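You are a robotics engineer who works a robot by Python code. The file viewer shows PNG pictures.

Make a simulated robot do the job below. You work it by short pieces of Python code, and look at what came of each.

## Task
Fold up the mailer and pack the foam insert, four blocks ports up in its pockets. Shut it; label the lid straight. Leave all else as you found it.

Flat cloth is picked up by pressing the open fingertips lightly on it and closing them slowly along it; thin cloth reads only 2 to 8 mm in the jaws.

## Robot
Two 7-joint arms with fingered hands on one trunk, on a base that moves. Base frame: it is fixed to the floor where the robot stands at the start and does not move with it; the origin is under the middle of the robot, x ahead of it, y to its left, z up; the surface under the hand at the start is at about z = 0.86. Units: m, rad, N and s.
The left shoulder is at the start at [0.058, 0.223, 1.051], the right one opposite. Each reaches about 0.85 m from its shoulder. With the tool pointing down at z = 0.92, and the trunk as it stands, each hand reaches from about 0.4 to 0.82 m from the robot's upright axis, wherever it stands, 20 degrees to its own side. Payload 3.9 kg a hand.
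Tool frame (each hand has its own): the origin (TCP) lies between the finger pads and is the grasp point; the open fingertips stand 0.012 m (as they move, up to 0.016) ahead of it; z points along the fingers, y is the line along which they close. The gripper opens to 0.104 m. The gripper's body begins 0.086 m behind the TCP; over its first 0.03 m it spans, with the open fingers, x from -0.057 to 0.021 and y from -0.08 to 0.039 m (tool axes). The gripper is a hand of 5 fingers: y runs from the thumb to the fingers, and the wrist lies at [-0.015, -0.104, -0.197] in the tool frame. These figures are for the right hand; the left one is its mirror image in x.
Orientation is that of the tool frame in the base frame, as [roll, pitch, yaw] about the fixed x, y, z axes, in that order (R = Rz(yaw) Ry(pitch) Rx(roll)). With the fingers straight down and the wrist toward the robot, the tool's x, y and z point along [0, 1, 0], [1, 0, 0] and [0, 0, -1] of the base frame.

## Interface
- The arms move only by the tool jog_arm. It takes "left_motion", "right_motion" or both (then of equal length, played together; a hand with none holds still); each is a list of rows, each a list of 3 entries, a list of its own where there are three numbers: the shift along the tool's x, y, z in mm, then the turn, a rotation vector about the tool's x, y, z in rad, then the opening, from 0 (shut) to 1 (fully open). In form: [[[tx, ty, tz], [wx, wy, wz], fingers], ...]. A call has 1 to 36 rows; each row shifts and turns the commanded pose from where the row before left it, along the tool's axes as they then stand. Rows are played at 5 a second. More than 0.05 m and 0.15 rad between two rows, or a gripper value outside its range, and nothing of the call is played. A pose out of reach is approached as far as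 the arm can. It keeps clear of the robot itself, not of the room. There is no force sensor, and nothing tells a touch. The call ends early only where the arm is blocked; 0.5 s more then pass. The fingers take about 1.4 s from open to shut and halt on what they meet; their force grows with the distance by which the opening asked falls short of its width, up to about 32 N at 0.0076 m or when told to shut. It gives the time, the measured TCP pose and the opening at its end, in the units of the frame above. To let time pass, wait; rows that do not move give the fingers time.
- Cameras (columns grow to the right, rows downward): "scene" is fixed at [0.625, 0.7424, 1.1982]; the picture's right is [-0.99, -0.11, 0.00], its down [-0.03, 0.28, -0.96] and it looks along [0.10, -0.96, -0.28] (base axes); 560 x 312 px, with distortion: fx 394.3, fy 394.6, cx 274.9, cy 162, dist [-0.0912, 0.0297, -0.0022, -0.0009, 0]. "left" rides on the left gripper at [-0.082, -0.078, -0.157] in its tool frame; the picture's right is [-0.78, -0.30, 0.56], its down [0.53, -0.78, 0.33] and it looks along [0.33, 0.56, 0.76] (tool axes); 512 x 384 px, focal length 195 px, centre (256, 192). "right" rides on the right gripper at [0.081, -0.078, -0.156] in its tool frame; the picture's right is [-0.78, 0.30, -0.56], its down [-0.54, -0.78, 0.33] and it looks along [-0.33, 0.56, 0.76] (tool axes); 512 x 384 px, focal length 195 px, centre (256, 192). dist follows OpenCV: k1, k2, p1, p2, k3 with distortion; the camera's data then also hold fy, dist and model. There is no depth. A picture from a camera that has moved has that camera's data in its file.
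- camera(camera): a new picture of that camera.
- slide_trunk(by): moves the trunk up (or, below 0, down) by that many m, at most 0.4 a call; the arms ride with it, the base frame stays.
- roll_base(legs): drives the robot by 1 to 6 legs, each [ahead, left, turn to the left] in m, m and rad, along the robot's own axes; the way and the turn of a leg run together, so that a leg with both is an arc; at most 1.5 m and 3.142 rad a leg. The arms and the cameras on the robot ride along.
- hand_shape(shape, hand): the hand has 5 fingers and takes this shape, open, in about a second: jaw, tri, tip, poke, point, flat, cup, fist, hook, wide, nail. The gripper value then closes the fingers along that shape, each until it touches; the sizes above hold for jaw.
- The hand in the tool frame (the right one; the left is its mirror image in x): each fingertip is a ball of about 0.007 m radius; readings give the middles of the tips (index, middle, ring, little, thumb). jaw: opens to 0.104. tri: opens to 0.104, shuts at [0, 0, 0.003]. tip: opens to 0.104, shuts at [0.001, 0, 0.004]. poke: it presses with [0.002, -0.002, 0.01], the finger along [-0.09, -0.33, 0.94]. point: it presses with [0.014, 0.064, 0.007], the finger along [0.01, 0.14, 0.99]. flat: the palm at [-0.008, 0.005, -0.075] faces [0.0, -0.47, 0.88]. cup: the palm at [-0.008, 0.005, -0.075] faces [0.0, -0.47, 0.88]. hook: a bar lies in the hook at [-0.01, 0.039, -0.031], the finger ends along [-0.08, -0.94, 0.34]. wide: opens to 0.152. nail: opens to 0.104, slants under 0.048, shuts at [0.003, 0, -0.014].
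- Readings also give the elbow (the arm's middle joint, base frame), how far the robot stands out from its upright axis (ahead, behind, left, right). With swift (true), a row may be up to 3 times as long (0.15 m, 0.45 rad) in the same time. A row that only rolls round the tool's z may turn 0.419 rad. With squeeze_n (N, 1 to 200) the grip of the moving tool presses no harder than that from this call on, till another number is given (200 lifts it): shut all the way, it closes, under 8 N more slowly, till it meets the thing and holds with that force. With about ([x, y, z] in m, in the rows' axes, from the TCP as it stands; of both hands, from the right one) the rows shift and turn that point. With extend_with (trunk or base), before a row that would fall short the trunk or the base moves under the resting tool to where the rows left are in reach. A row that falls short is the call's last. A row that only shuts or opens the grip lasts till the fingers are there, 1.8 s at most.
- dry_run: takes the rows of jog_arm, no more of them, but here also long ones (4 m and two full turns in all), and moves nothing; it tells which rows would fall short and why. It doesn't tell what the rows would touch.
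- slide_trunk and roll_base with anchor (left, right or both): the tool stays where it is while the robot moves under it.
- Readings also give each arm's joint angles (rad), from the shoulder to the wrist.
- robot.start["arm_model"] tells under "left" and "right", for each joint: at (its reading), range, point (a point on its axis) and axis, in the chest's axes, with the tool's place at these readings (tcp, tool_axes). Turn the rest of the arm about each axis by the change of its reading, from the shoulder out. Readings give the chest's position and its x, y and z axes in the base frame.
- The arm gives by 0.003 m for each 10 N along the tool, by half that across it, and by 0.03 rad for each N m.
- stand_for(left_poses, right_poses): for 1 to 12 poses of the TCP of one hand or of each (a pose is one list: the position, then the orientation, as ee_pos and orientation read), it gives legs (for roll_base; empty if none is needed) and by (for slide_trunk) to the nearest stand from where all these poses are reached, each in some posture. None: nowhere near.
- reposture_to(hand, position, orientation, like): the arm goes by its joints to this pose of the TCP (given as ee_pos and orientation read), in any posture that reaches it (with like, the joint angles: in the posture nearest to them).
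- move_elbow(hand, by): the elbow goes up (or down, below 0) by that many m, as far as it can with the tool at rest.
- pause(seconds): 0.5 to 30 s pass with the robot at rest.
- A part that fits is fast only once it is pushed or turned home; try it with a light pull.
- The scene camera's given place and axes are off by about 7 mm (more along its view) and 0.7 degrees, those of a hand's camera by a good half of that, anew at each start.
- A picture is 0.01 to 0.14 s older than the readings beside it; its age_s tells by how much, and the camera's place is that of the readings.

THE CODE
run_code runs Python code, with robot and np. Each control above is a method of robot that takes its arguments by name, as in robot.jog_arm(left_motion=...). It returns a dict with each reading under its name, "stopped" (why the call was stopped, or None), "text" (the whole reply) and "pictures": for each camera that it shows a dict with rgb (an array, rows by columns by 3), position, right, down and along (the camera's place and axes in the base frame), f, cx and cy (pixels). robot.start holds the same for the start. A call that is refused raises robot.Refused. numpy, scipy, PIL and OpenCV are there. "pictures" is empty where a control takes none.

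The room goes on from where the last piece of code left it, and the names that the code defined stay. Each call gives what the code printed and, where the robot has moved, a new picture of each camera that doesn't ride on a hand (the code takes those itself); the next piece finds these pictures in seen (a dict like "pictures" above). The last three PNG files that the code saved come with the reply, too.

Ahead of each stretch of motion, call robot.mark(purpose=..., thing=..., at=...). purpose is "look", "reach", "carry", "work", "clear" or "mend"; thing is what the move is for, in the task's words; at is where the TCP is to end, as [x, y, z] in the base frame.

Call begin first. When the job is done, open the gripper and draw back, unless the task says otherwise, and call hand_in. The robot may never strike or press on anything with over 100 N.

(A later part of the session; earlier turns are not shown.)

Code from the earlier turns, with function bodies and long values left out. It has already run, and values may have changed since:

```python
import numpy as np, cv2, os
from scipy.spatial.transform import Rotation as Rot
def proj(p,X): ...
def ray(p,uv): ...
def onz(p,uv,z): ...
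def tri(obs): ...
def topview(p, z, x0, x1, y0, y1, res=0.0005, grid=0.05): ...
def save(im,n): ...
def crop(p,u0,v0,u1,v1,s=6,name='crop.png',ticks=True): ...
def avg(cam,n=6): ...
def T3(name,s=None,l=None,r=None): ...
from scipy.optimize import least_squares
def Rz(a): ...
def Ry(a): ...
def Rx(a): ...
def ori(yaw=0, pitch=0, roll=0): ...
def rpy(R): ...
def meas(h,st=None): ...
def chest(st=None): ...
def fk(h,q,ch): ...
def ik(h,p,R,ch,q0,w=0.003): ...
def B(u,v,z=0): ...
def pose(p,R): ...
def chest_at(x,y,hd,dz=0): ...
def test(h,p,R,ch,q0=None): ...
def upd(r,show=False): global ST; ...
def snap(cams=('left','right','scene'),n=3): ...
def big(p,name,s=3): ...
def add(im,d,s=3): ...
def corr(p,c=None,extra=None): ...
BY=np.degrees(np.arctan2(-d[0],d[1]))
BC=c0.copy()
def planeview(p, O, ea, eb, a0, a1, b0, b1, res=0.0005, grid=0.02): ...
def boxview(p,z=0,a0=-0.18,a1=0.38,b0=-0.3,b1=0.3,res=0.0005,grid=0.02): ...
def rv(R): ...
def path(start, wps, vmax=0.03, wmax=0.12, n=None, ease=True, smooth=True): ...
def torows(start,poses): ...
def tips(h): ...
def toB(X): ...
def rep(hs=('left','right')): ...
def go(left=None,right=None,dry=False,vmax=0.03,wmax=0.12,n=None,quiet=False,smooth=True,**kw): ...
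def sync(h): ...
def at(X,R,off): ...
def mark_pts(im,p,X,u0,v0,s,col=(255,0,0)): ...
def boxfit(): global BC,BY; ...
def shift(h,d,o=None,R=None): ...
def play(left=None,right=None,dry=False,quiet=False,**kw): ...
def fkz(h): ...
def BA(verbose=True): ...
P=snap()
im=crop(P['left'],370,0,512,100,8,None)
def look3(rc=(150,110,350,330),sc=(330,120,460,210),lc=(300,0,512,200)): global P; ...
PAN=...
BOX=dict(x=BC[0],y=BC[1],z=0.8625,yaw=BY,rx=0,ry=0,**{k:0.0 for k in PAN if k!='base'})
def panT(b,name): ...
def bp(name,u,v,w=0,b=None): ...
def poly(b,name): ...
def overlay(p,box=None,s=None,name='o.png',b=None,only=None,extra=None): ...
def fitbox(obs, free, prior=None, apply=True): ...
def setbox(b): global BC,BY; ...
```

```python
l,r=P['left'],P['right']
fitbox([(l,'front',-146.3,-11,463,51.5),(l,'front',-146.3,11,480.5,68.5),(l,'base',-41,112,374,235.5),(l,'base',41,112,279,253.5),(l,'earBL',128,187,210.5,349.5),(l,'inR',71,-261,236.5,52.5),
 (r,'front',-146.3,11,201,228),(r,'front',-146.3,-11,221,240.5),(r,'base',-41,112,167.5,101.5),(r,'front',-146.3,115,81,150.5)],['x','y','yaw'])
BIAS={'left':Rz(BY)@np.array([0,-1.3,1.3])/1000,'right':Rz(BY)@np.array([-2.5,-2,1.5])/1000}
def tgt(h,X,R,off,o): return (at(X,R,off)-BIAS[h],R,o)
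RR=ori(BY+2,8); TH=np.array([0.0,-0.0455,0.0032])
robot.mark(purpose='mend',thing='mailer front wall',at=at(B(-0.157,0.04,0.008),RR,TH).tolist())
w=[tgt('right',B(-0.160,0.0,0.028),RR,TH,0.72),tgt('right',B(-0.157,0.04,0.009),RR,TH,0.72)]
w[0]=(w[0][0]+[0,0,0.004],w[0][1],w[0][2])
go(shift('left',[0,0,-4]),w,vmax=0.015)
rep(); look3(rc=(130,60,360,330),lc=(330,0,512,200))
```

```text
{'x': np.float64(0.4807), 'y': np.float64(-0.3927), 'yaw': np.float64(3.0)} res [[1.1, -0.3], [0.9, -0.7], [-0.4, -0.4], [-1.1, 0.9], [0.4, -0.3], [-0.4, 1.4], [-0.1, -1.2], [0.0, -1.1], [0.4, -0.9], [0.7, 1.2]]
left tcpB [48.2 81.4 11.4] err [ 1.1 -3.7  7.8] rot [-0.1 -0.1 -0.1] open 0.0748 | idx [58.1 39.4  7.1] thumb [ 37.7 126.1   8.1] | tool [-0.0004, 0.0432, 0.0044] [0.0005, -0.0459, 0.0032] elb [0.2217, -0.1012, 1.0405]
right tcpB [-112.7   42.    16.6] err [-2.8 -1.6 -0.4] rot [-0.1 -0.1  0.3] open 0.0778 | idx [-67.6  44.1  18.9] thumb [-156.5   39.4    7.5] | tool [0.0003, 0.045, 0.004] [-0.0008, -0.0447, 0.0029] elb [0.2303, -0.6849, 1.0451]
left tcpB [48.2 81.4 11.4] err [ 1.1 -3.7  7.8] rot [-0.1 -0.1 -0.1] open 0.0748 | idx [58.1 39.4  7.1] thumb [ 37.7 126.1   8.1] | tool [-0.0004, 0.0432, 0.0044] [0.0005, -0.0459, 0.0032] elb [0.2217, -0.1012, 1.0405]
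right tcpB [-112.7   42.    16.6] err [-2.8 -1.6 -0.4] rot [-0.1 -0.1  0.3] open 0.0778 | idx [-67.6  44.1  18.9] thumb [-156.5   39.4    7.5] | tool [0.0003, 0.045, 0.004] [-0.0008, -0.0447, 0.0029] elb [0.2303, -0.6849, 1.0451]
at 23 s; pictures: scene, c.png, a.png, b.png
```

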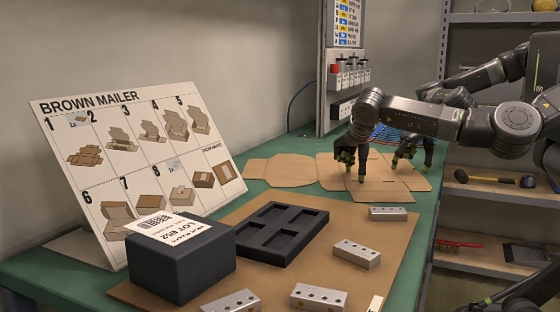

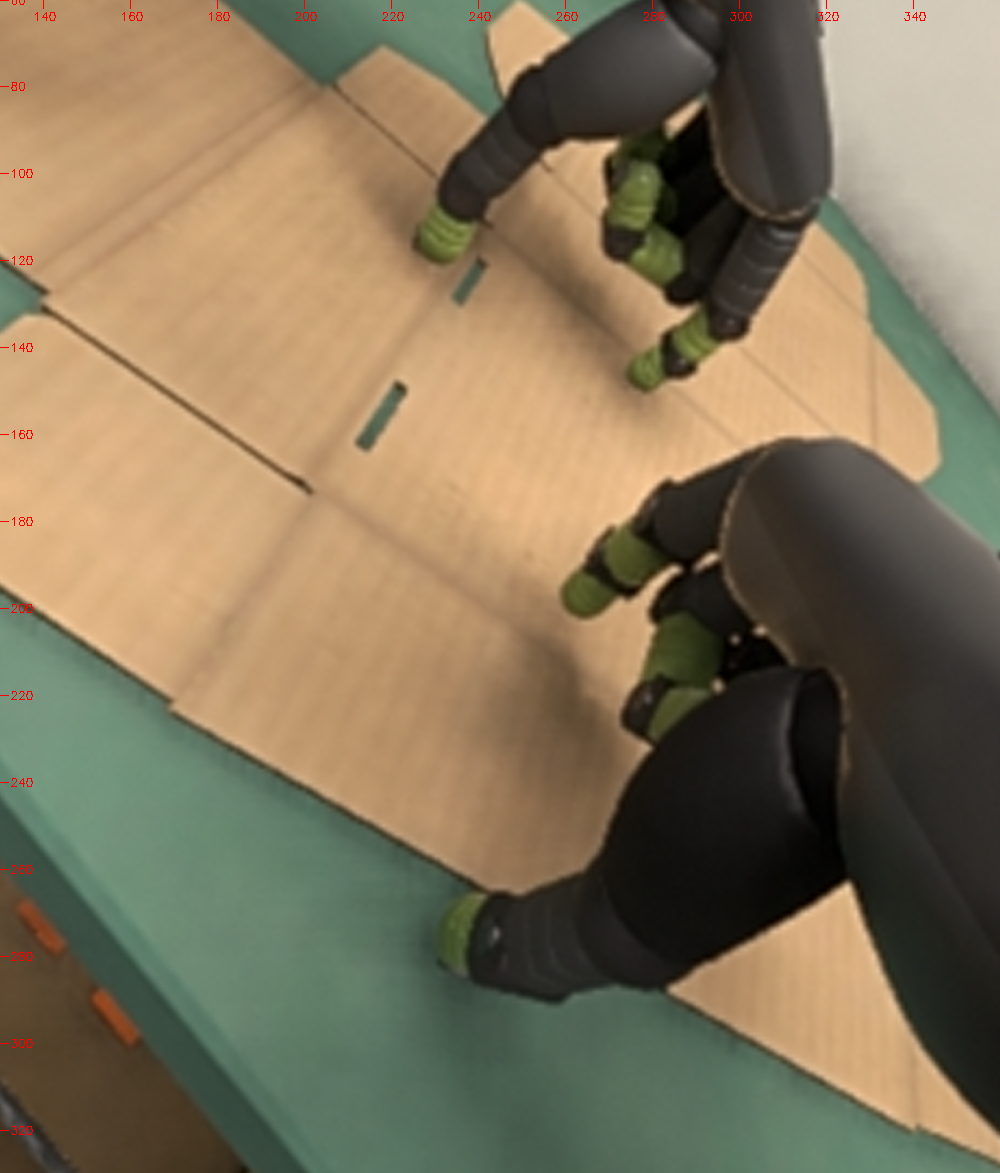

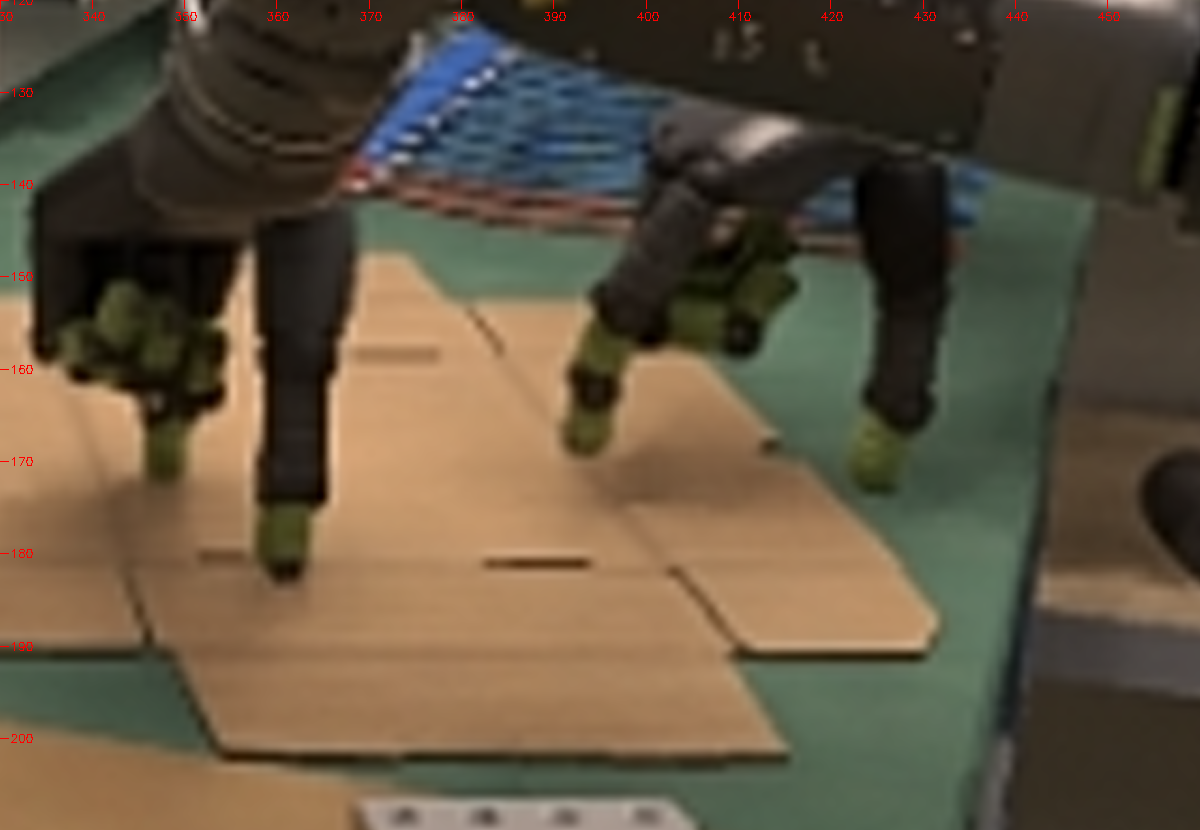

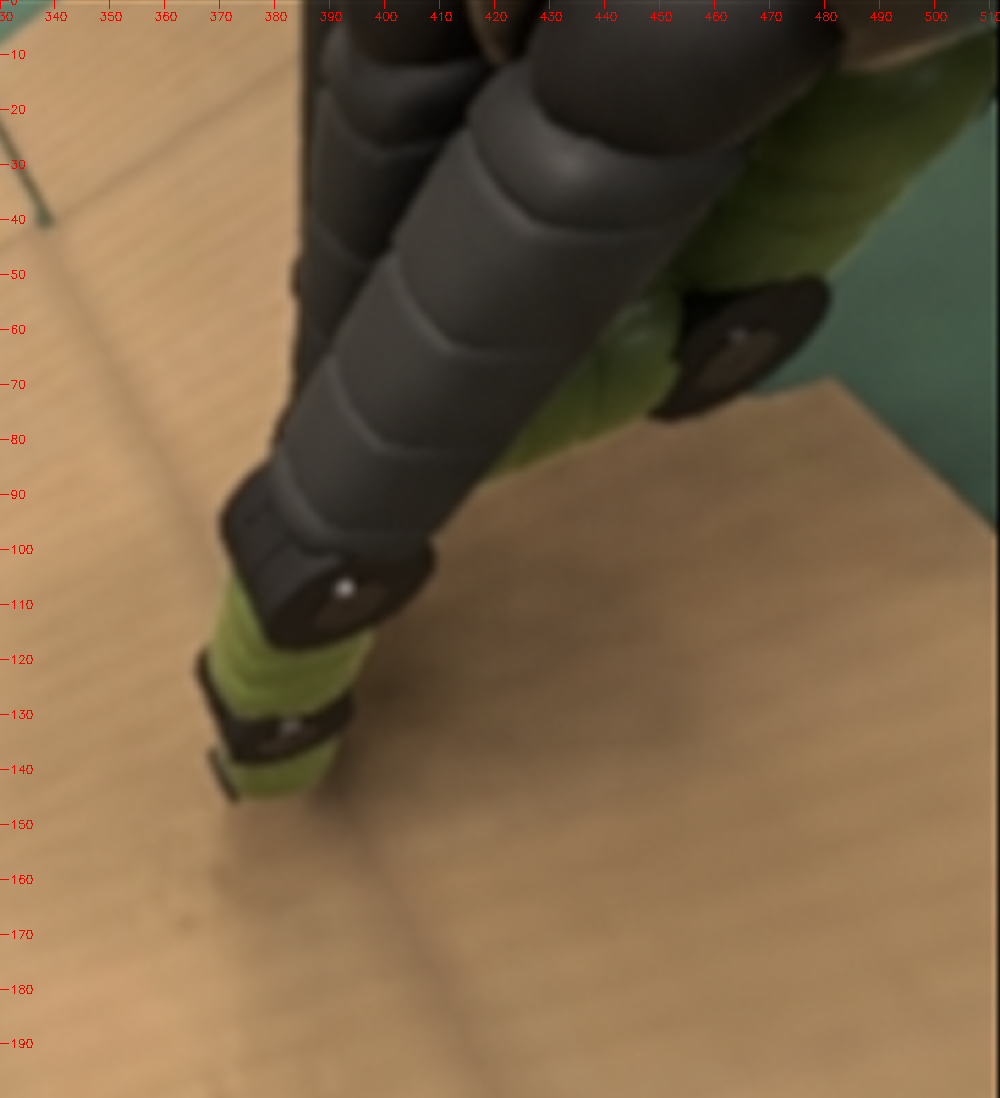

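```python
robot.mark(purpose='work',thing='mailer front wall',at=at(B(-0.149,0.04,0.005),RR,TH).tolist())
TH=np.array([-0.0008,-0.0447,0.0029]); RR=ori(BY+1,4)
go(right=[tgt('right',B(-0.1555,0.04,0.0047),RR,TH,0.72)],n=3)
go(right=[tgt('right',B(-0.1480,0.04,0.0045),RR,TH,0.72)],n=4)
rep(['left'])
look3(rc=(150,150,330,320),lc=(330,0,512,200))
```

```text
right tcpB [-112.3   40.7   11.4] err [-3.6 -2.9  2.2] rot [-0.1  0.2 -0.1] open 0.0775 | idx [-67.1  41.6  10.4] thumb [-156.7   39.2    5.5] | tool [0.0003, 0.045, 0.004] [-0.0008, -0.0447, 0.0029] elb [0.228, -0.6832, 1.0426]
right tcpB [-105.5   43.2   11. ] err [-4.4 -0.4  2. ] rot [-0.3  0.4  0. ] open 0.075 | idx [-60.4  44.3   9.8] thumb [-151.2   42.8    5.2] | tool [0.0003, 0.045, 0.004] [0.0004, -0.0459, 0.0029] elb [0.2276, -0.6798, 1.0456]
left tcpB [49.  82.9 11.5] err [ 2.  -2.2  7.9] rot [-0.1 -0.1 -0.1] open 0.0747 | idx [59.9 41.9  7.3] thumb [ 37.  127.1   8.6] | tool [0.0007, 0.0424, 0.0043] [-0.0011, -0.0458, 0.0028] elb [0.2229, -0.1002, 1.0403]
at 26 s; pictures: scene, c.png, a.png, b.png
```

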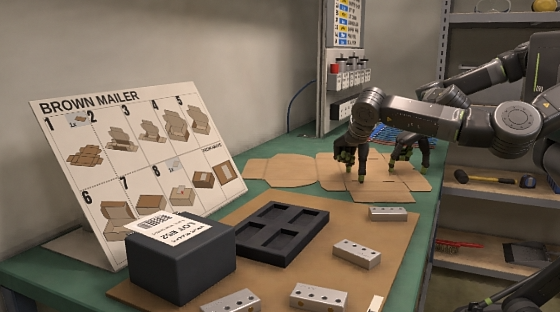

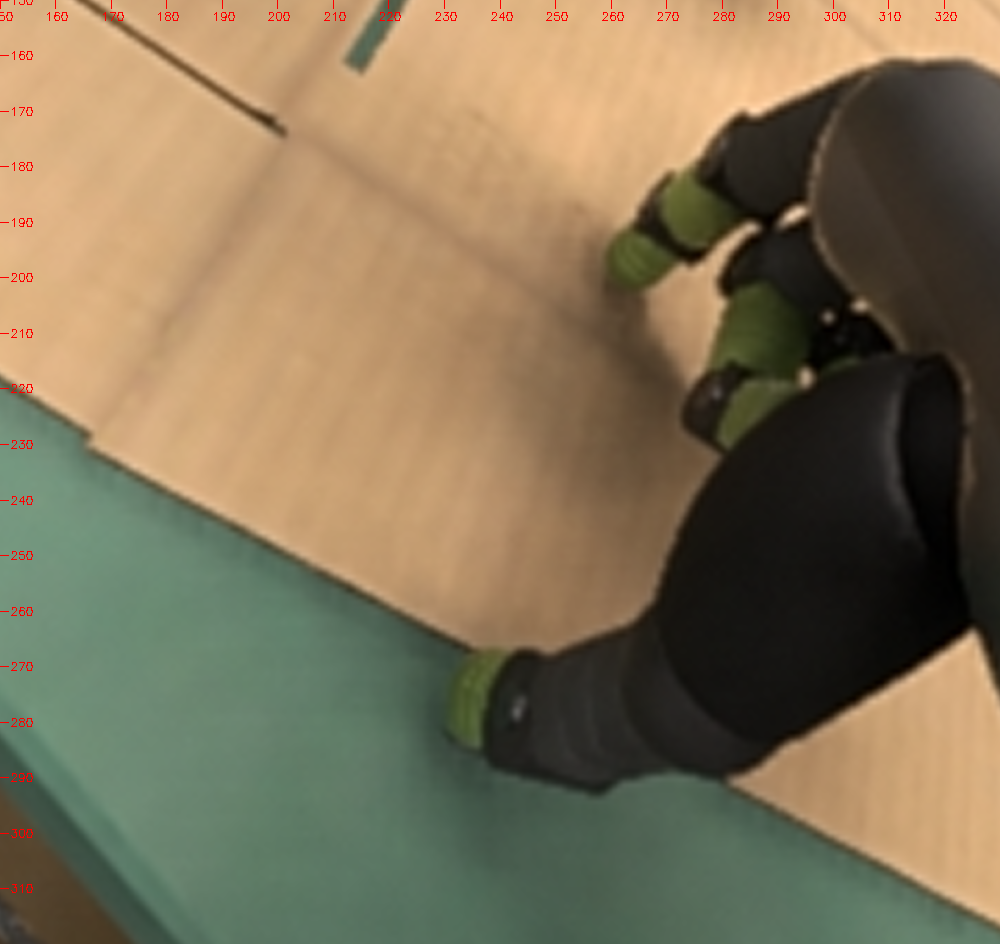

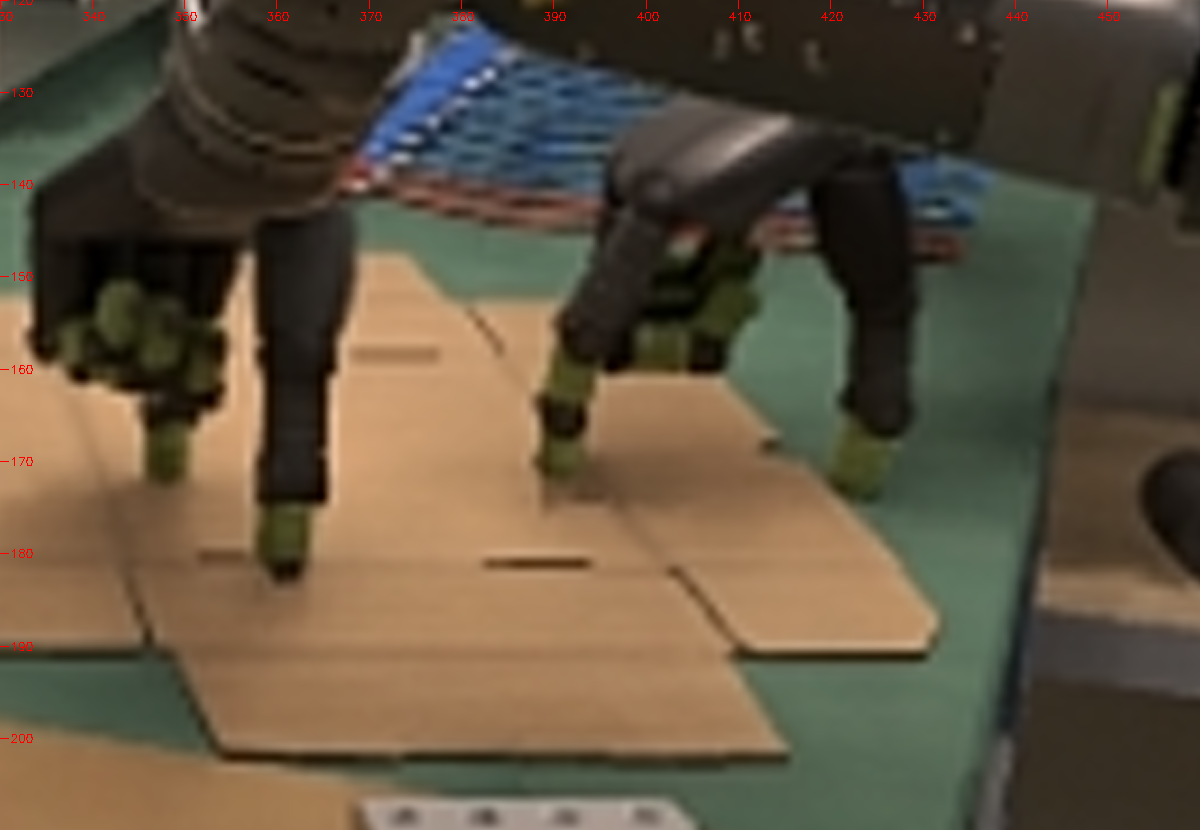

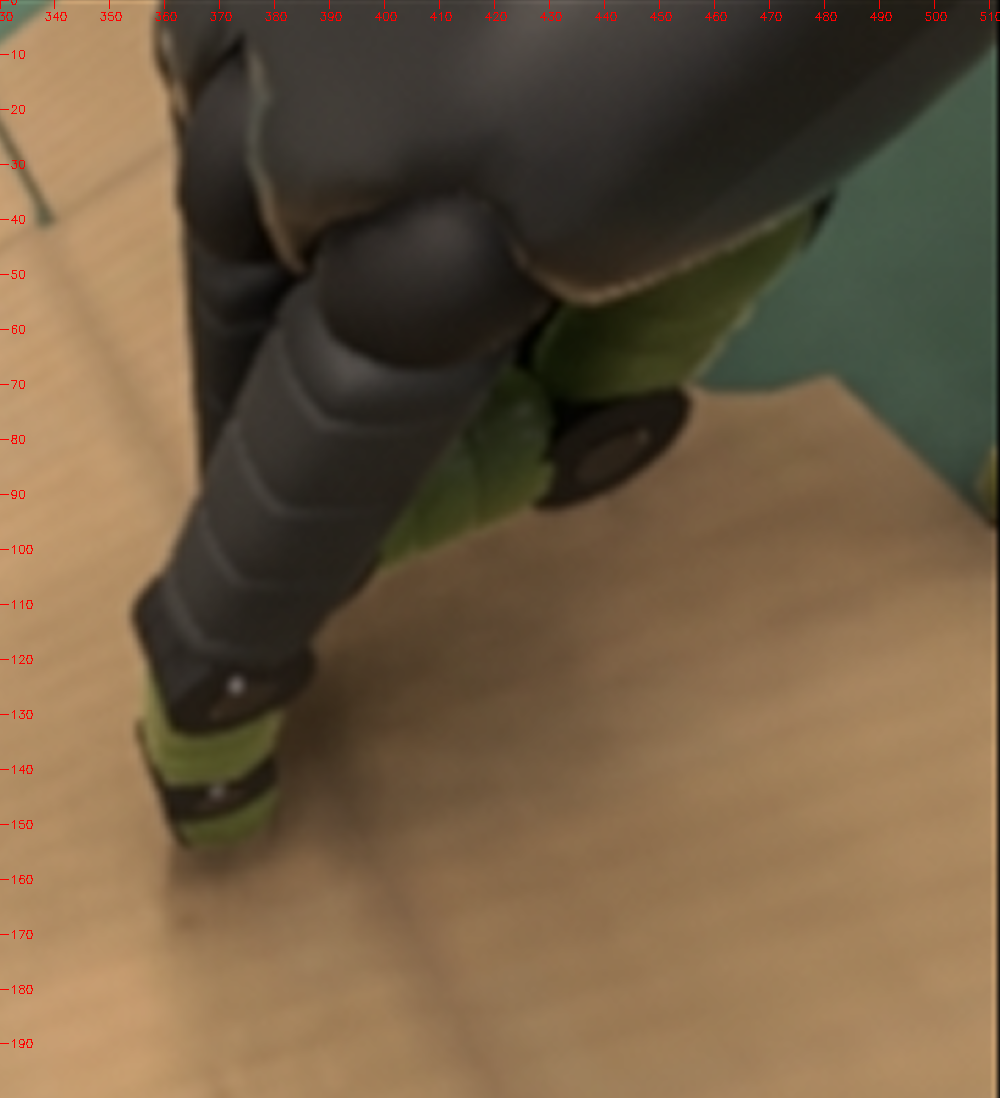

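```python
def arcF(th,over=4.0):
    t=np.radians(th); ph=np.radians(42-0.6*min(th,25)); 
    u=-76.5-(69.8-over)*np.cos(t)-7.5*np.cos(ph); z=(69.8-over)*np.sin(t)+7.5*np.sin(ph)
    return tgt('right',B(u/1000,0.04,z/1000),ori(BY+1,4+0.6*min(th,25)),TH,0.72)
play(right=[arcF(t) for t in(1,2.5,4.5,7,10,13,16,19)])
look3(rc=(130,100,360,330),lc=(330,0,512,200))
```

```text
right tcpB [-104.4   41.8   41. ] err [-4.  -1.7  2.6] rot [-0.2  0.2 -0. ] open 0.0784 | idx [-59.9  42.9  48.9] thumb [-146.7   40.9   26.9] | tool [0.0003, 0.045, 0.004] [-0.0002, -0.0445, 0.0026] elb [0.2283, -0.6876, 1.0486]
at 28 s; pictures: scene, c.png, a.png, b.png
```

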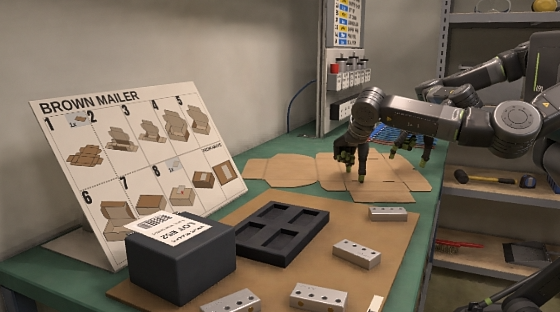

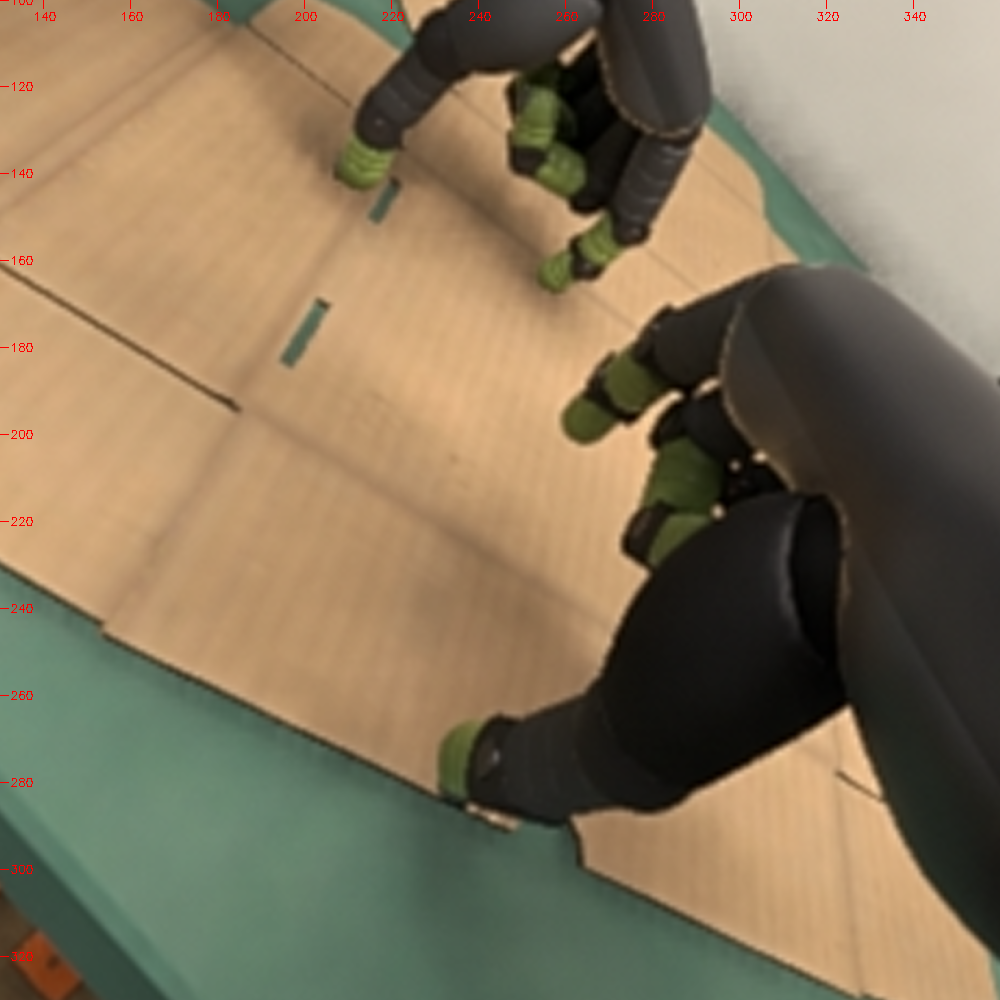

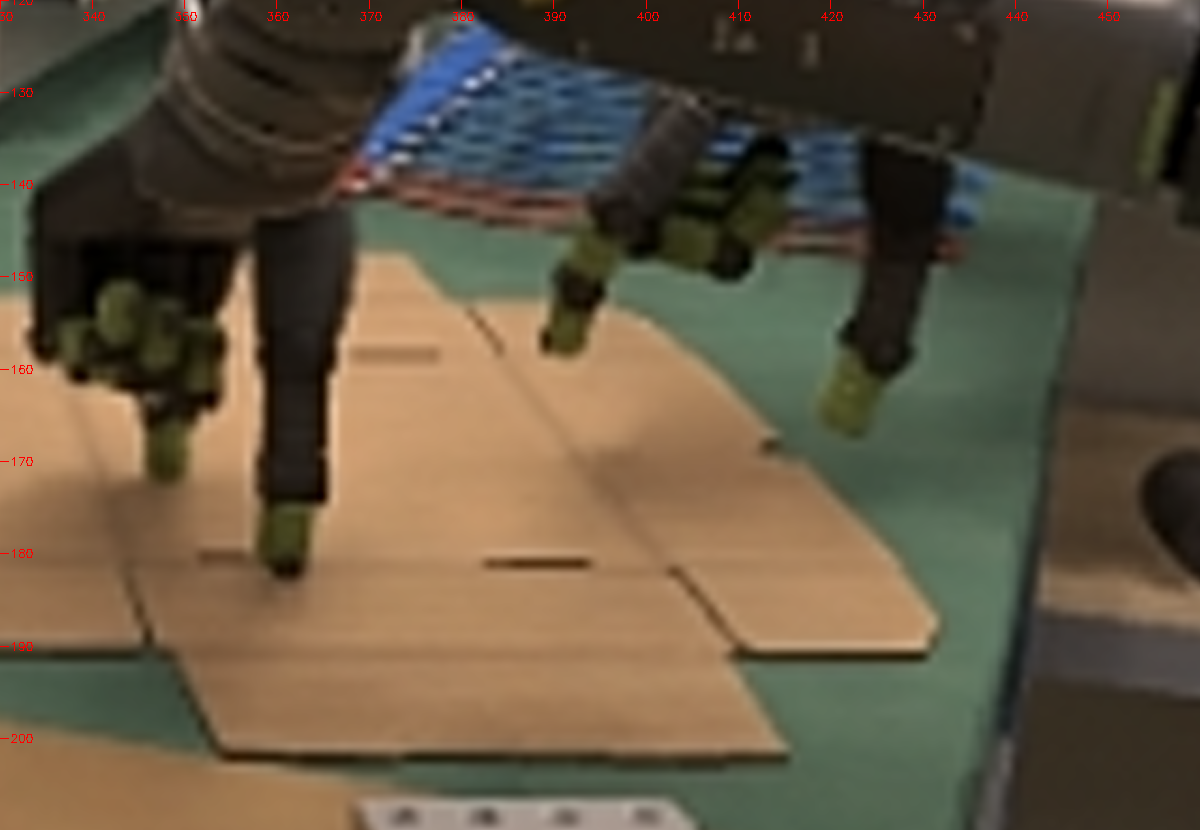

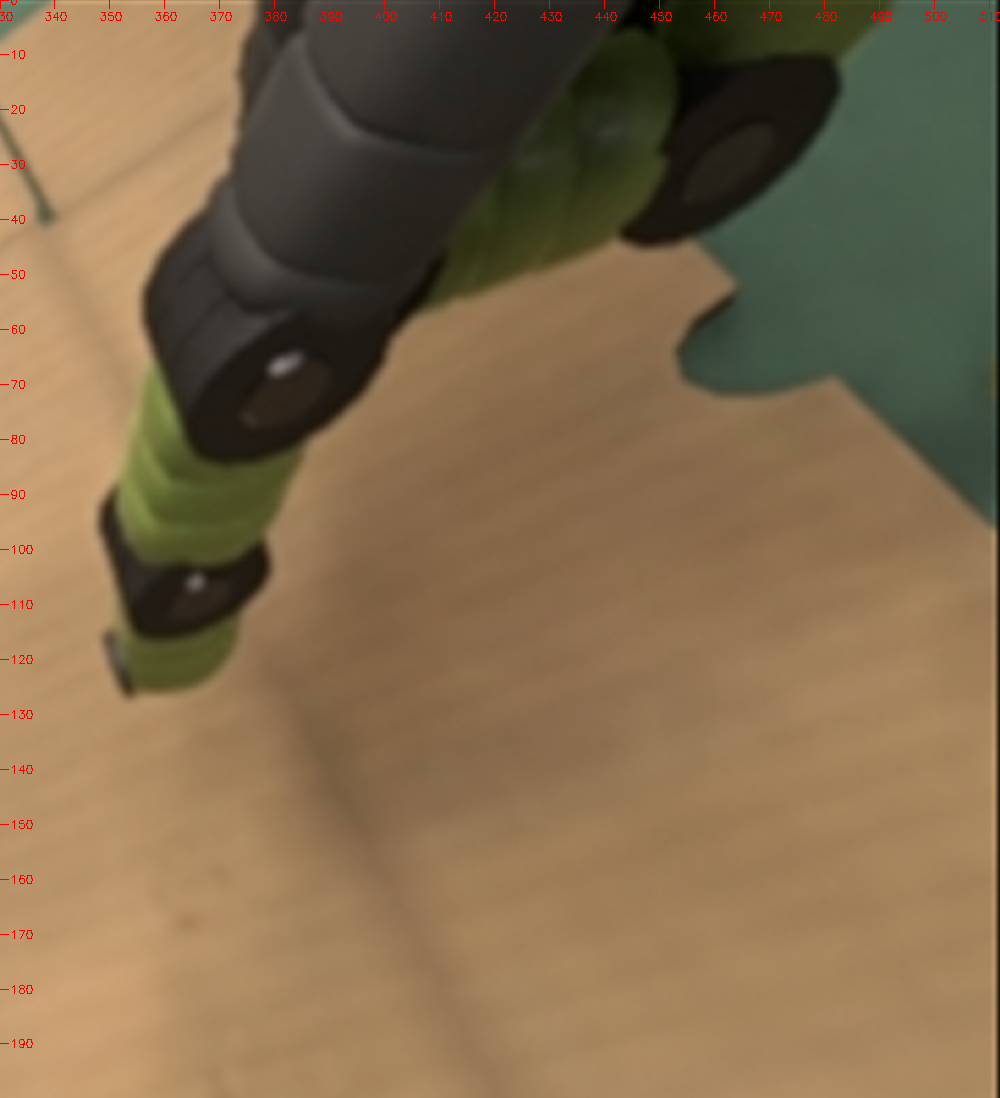

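```python
IX=np.array([0.0003,0.045,0.004]); RR=ori(BY+1,2)
BIAS['right']=Rz(BY)@np.array([-3.0,-1.9,1.5])/1000
robot.mark(purpose='mend',thing='mailer front wall',at=at(B(-0.158,0.04,0.005),RR,IX).tolist())
w=[tgt('right',B(-0.145,0.04,0.025),ori(BY+1,4),IX,0.72),tgt('right',B(-0.159,0.04,0.008),RR,IX,0.72)]
go(right=w,dry=True)
go(right=w,vmax=0.018)
go(right=[tgt('right',B(-0.158,0.04,0.0040),RR,IX,0.72)],n=2)
look3(rc=(170,130,330,300),lc=(330,0,512,200))
```

```text
5 rows: ['every row is in reach']
right tcpB [-204.1   39.6   11. ] err [-3.  -1.2  2.1] rot [ 0. -0.  0.] open 0.0784 | idx [-159.    40.8    8.6] thumb [-248.4   38.7    6.8] | tool [0.0003, 0.045, 0.004] [-0.0002, -0.0445, 0.0026] elb [0.2184, -0.6804, 1.0233]
right tcpB [-203.7   40.3    6.6] err [-3.6 -0.5  1.7] rot [-0.  -0.3 -0.1] open 0.0753 | idx [-158.2   39.7    6. ] thumb [-248.1   39.5    2.2] | tool [-0.0013, 0.0454, 0.0024] [-0.0002, -0.0445, 0.0026] elb [0.2148, -0.68, 1.0217]
at 32 s; pictures: scene, c.png, a.png, b.png
```

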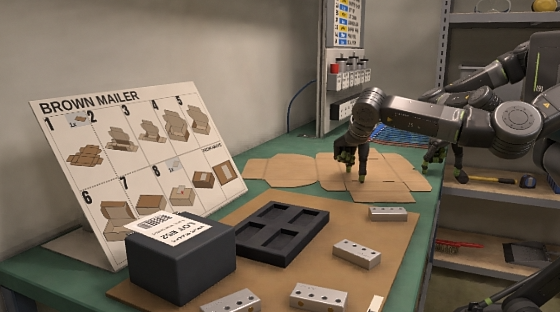

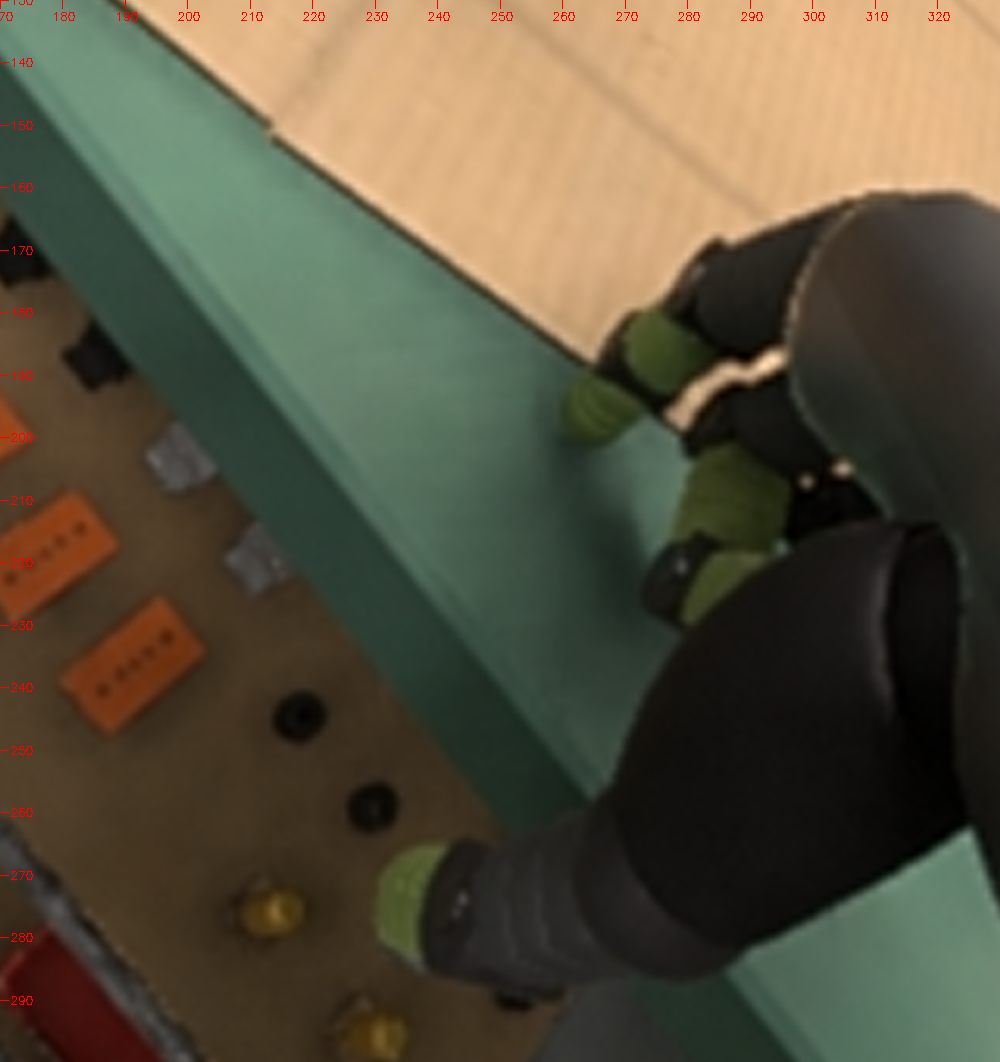

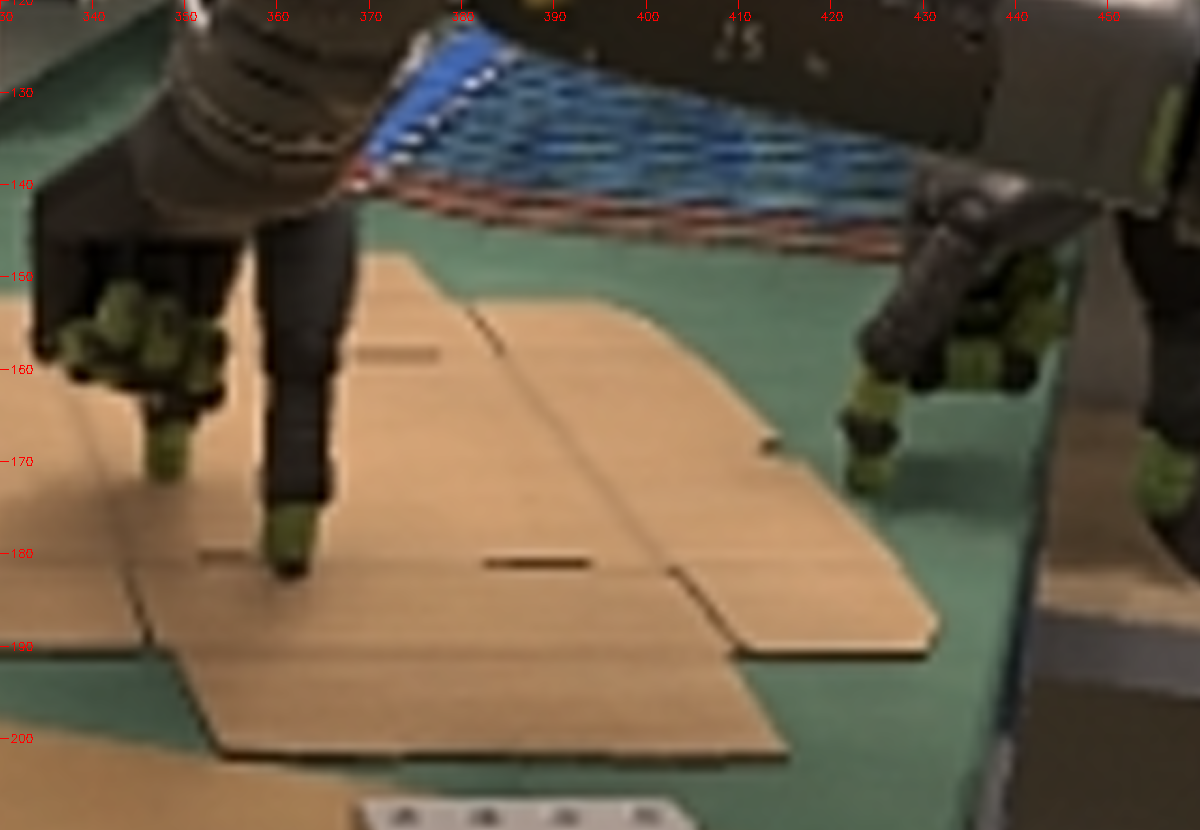

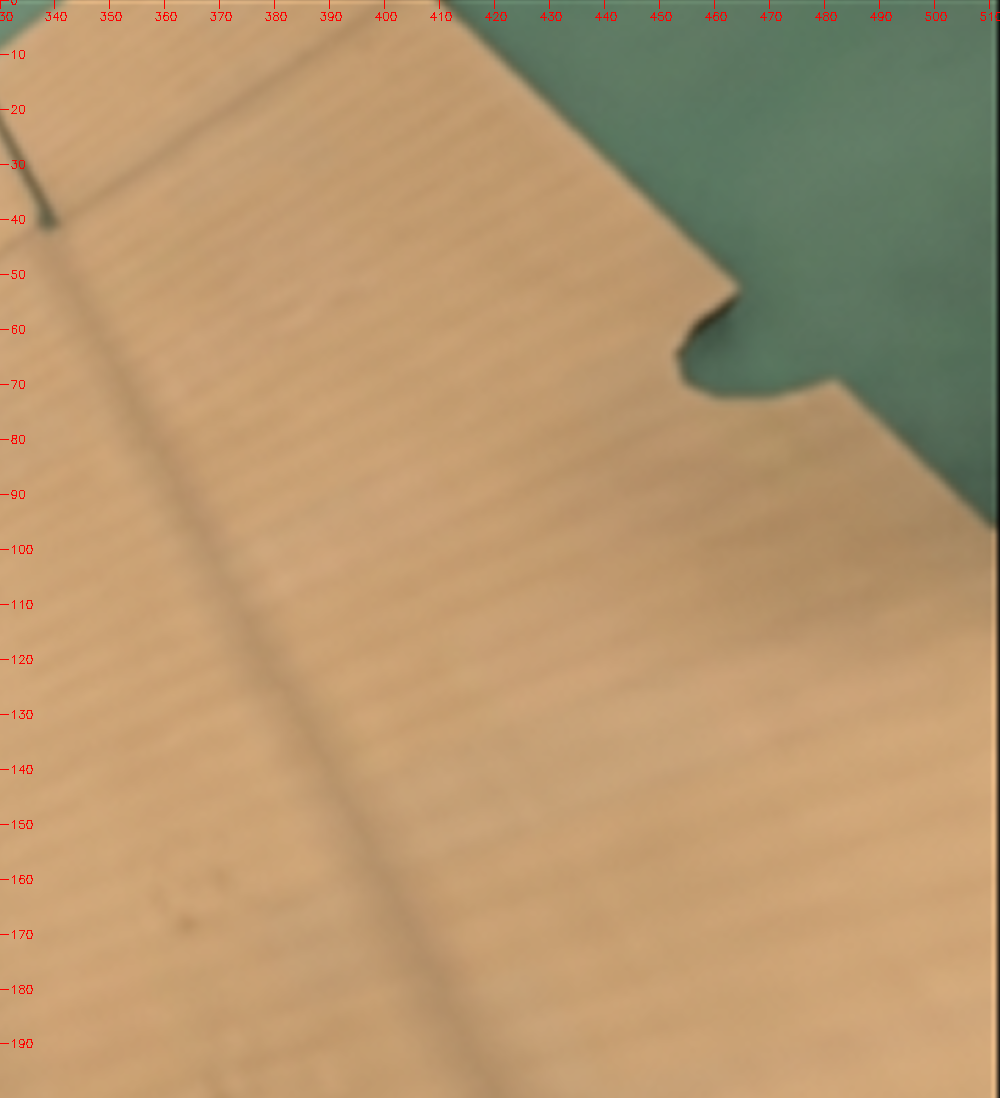

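```python
robot.mark(purpose='work',thing='mailer front wall',at=at(B(-0.149,0.04,0.005),RR,IX).tolist())
go(right=[tgt('right',B(-0.149,0.04,0.0044),RR,IX,0.72)],n=4)
rep(['left'])
look3(rc=(200,150,310,250),sc=(390,140,460,195),lc=(330,0,512,200))
```

```text
right tcpB [-194.    40.2    7.2] err [-2.9 -0.6  1.9] rot [ 0.1 -0.3 -0. ] open 0.0775 | idx [-149.5   40.4    5.5] thumb [-238.4   39.3    2.8] | tool [-0.0006, 0.0444, 0.0035] [-0.0002, -0.0445, 0.0026] elb [0.2141, -0.6839, 1.024]
left tcpB [48.5 82.6 11.6] err [ 1.5 -2.5  8. ] rot [-0.1 -0.1  0.1] open 0.0774 | idx [59.7 39.9  7.1] thumb [ 36.4 125.2   7.2] | tool [0.0005, 0.0441, 0.0046] [-0.0015, -0.0443, 0.0043] elb [0.2228, -0.1025, 1.0411]
at 33 s; pictures: scene, c.png, a.png, b.png
```

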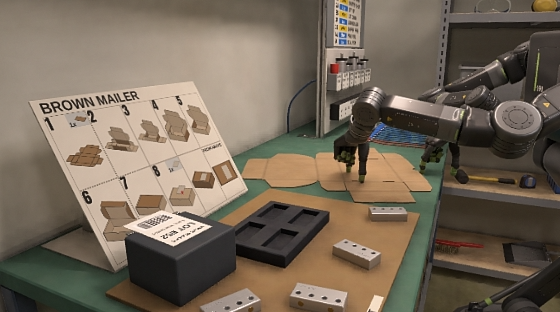

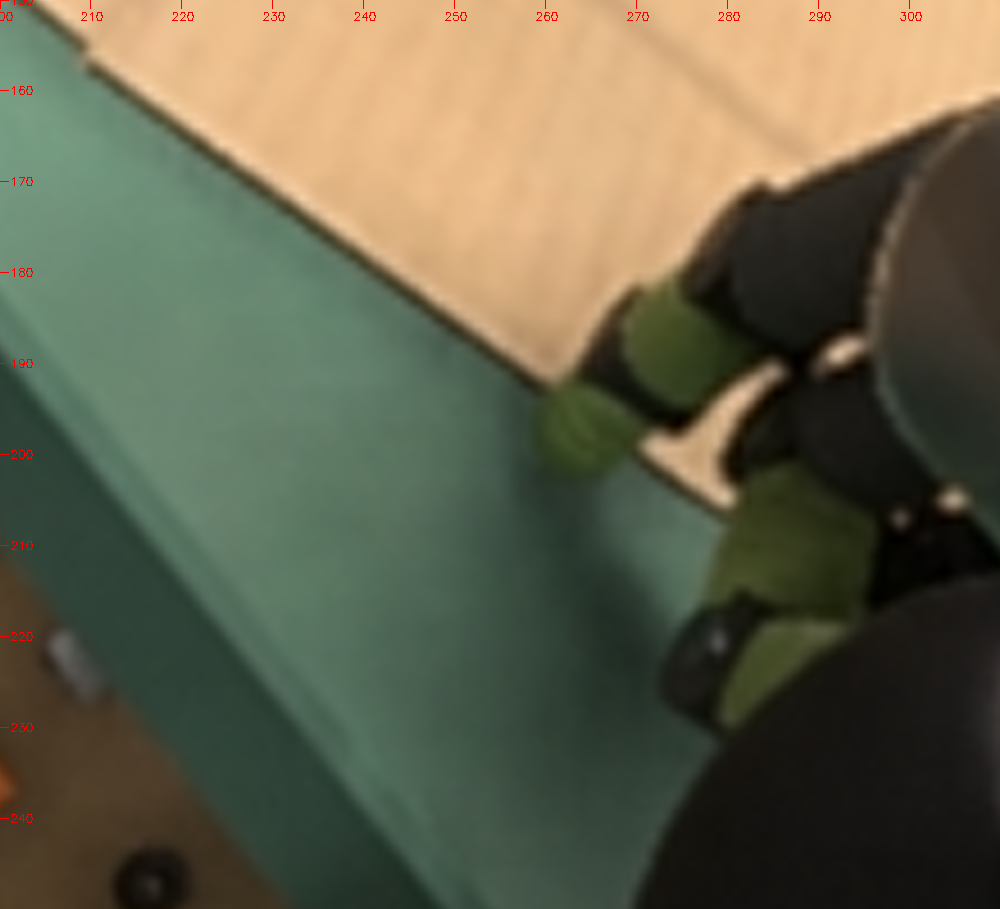

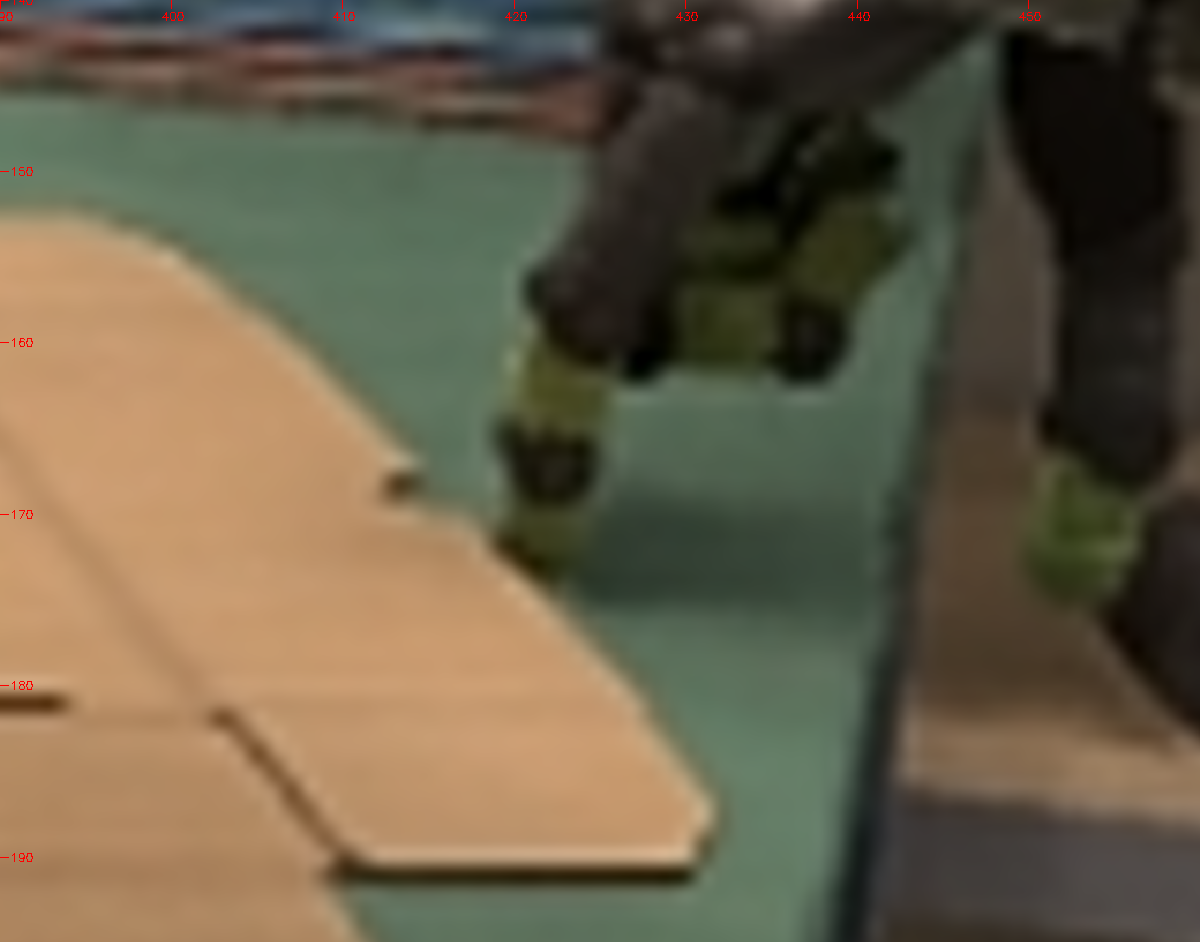

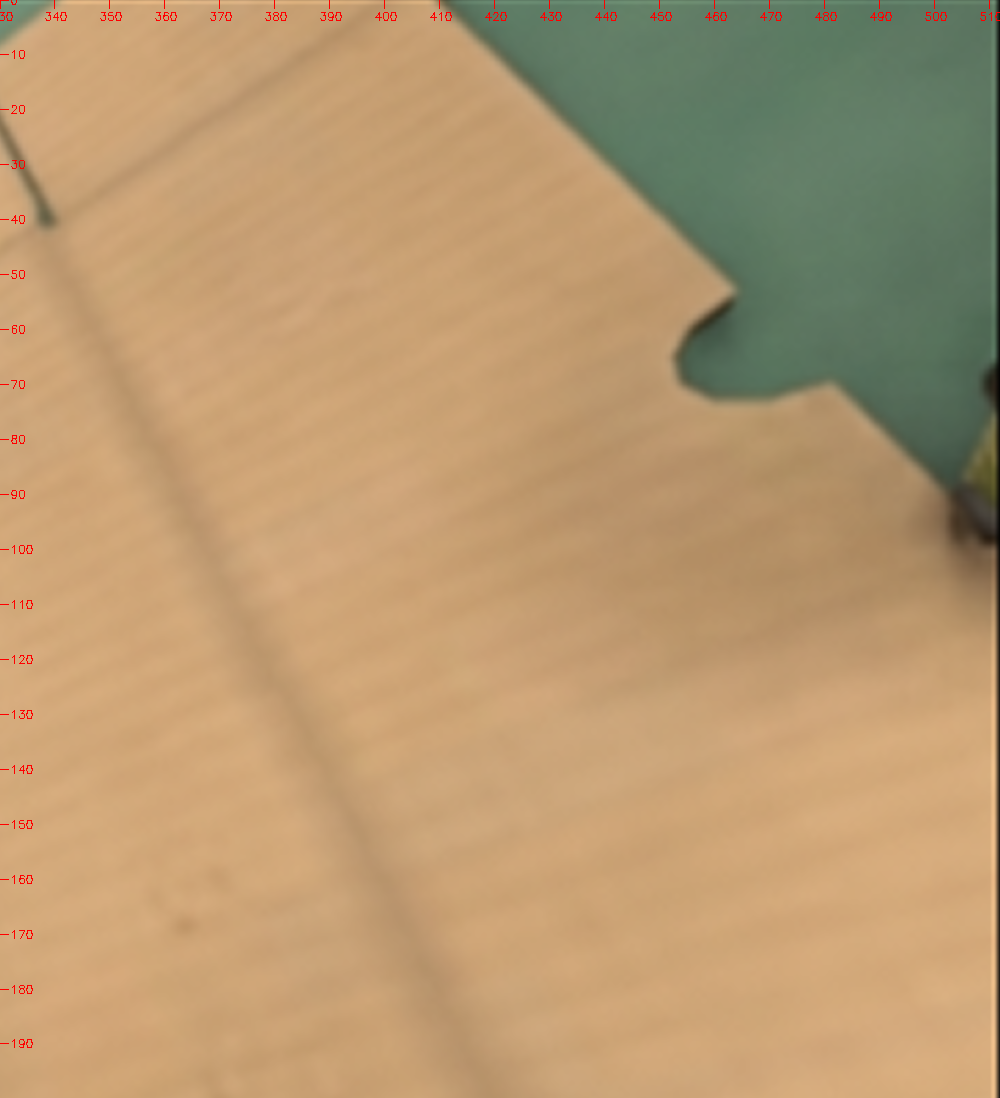

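```python
crop(P['left'],480,65,512,115,20,'d.png')
RR=ori(BY+1,-13)
robot.mark(purpose='mend',thing='mailer front wall',at=at(B(-0.150,0.04,0.005),RR,IX).tolist())
go(right=[tgt('right',B(-0.1565,0.04,0.0058),ori(BY+1,-3),IX,0.72),tgt('right',B(-0.157,0.04,0.0046),RR,IX,0.72)],n=4)
go(right=[tgt('right',B(-0.148,0.04,0.0044),RR,IX,0.72)],n=4)
rep(['left'])
look3(rc=(200,150,310,250),sc=(390,140,460,195),lc=(450,30,512,125))
```

```text
right tcpB [-198.9   39.7   19.2] err [-2.  -1.2  2.1] rot [ 0.1 -0.4  0.1] open 0.078 | idx [-156.    40.7    5.7] thumb [-242.9   38.6   26.4] | tool [0.0002, 0.0449, 0.0038] [-0.0002, -0.0445, 0.0026] elb [0.2217, -0.679, 1.0323]
right tcpB [-190.1   41.    20.4] err [-2.1  0.2  3.5] rot [ 0.1 -0.   0. ] open 0.0755 | idx [-148.8   42.5    6.7] thumb [-234.    40.    27.9] | tool [0.0007, 0.0433, 0.0041] [-0.0002, -0.0445, 0.0026] elb [0.2244, -0.6778, 1.0343]
left tcpB [46.9 83.4 12.3] err [-0.2 -1.7  8.7] rot [-0.2 -0.1 -0.2] open 0.0755 | idx [57.  40.4  7.6] thumb [ 35.1 126.7   9.7] | tool [-0.0004, 0.0442, 0.0049] [-0.0011, -0.0449, 0.0024] elb [0.2228, -0.1025, 1.0411]
at 36 s; pictures: scene, c.png, a.png, b.png
```

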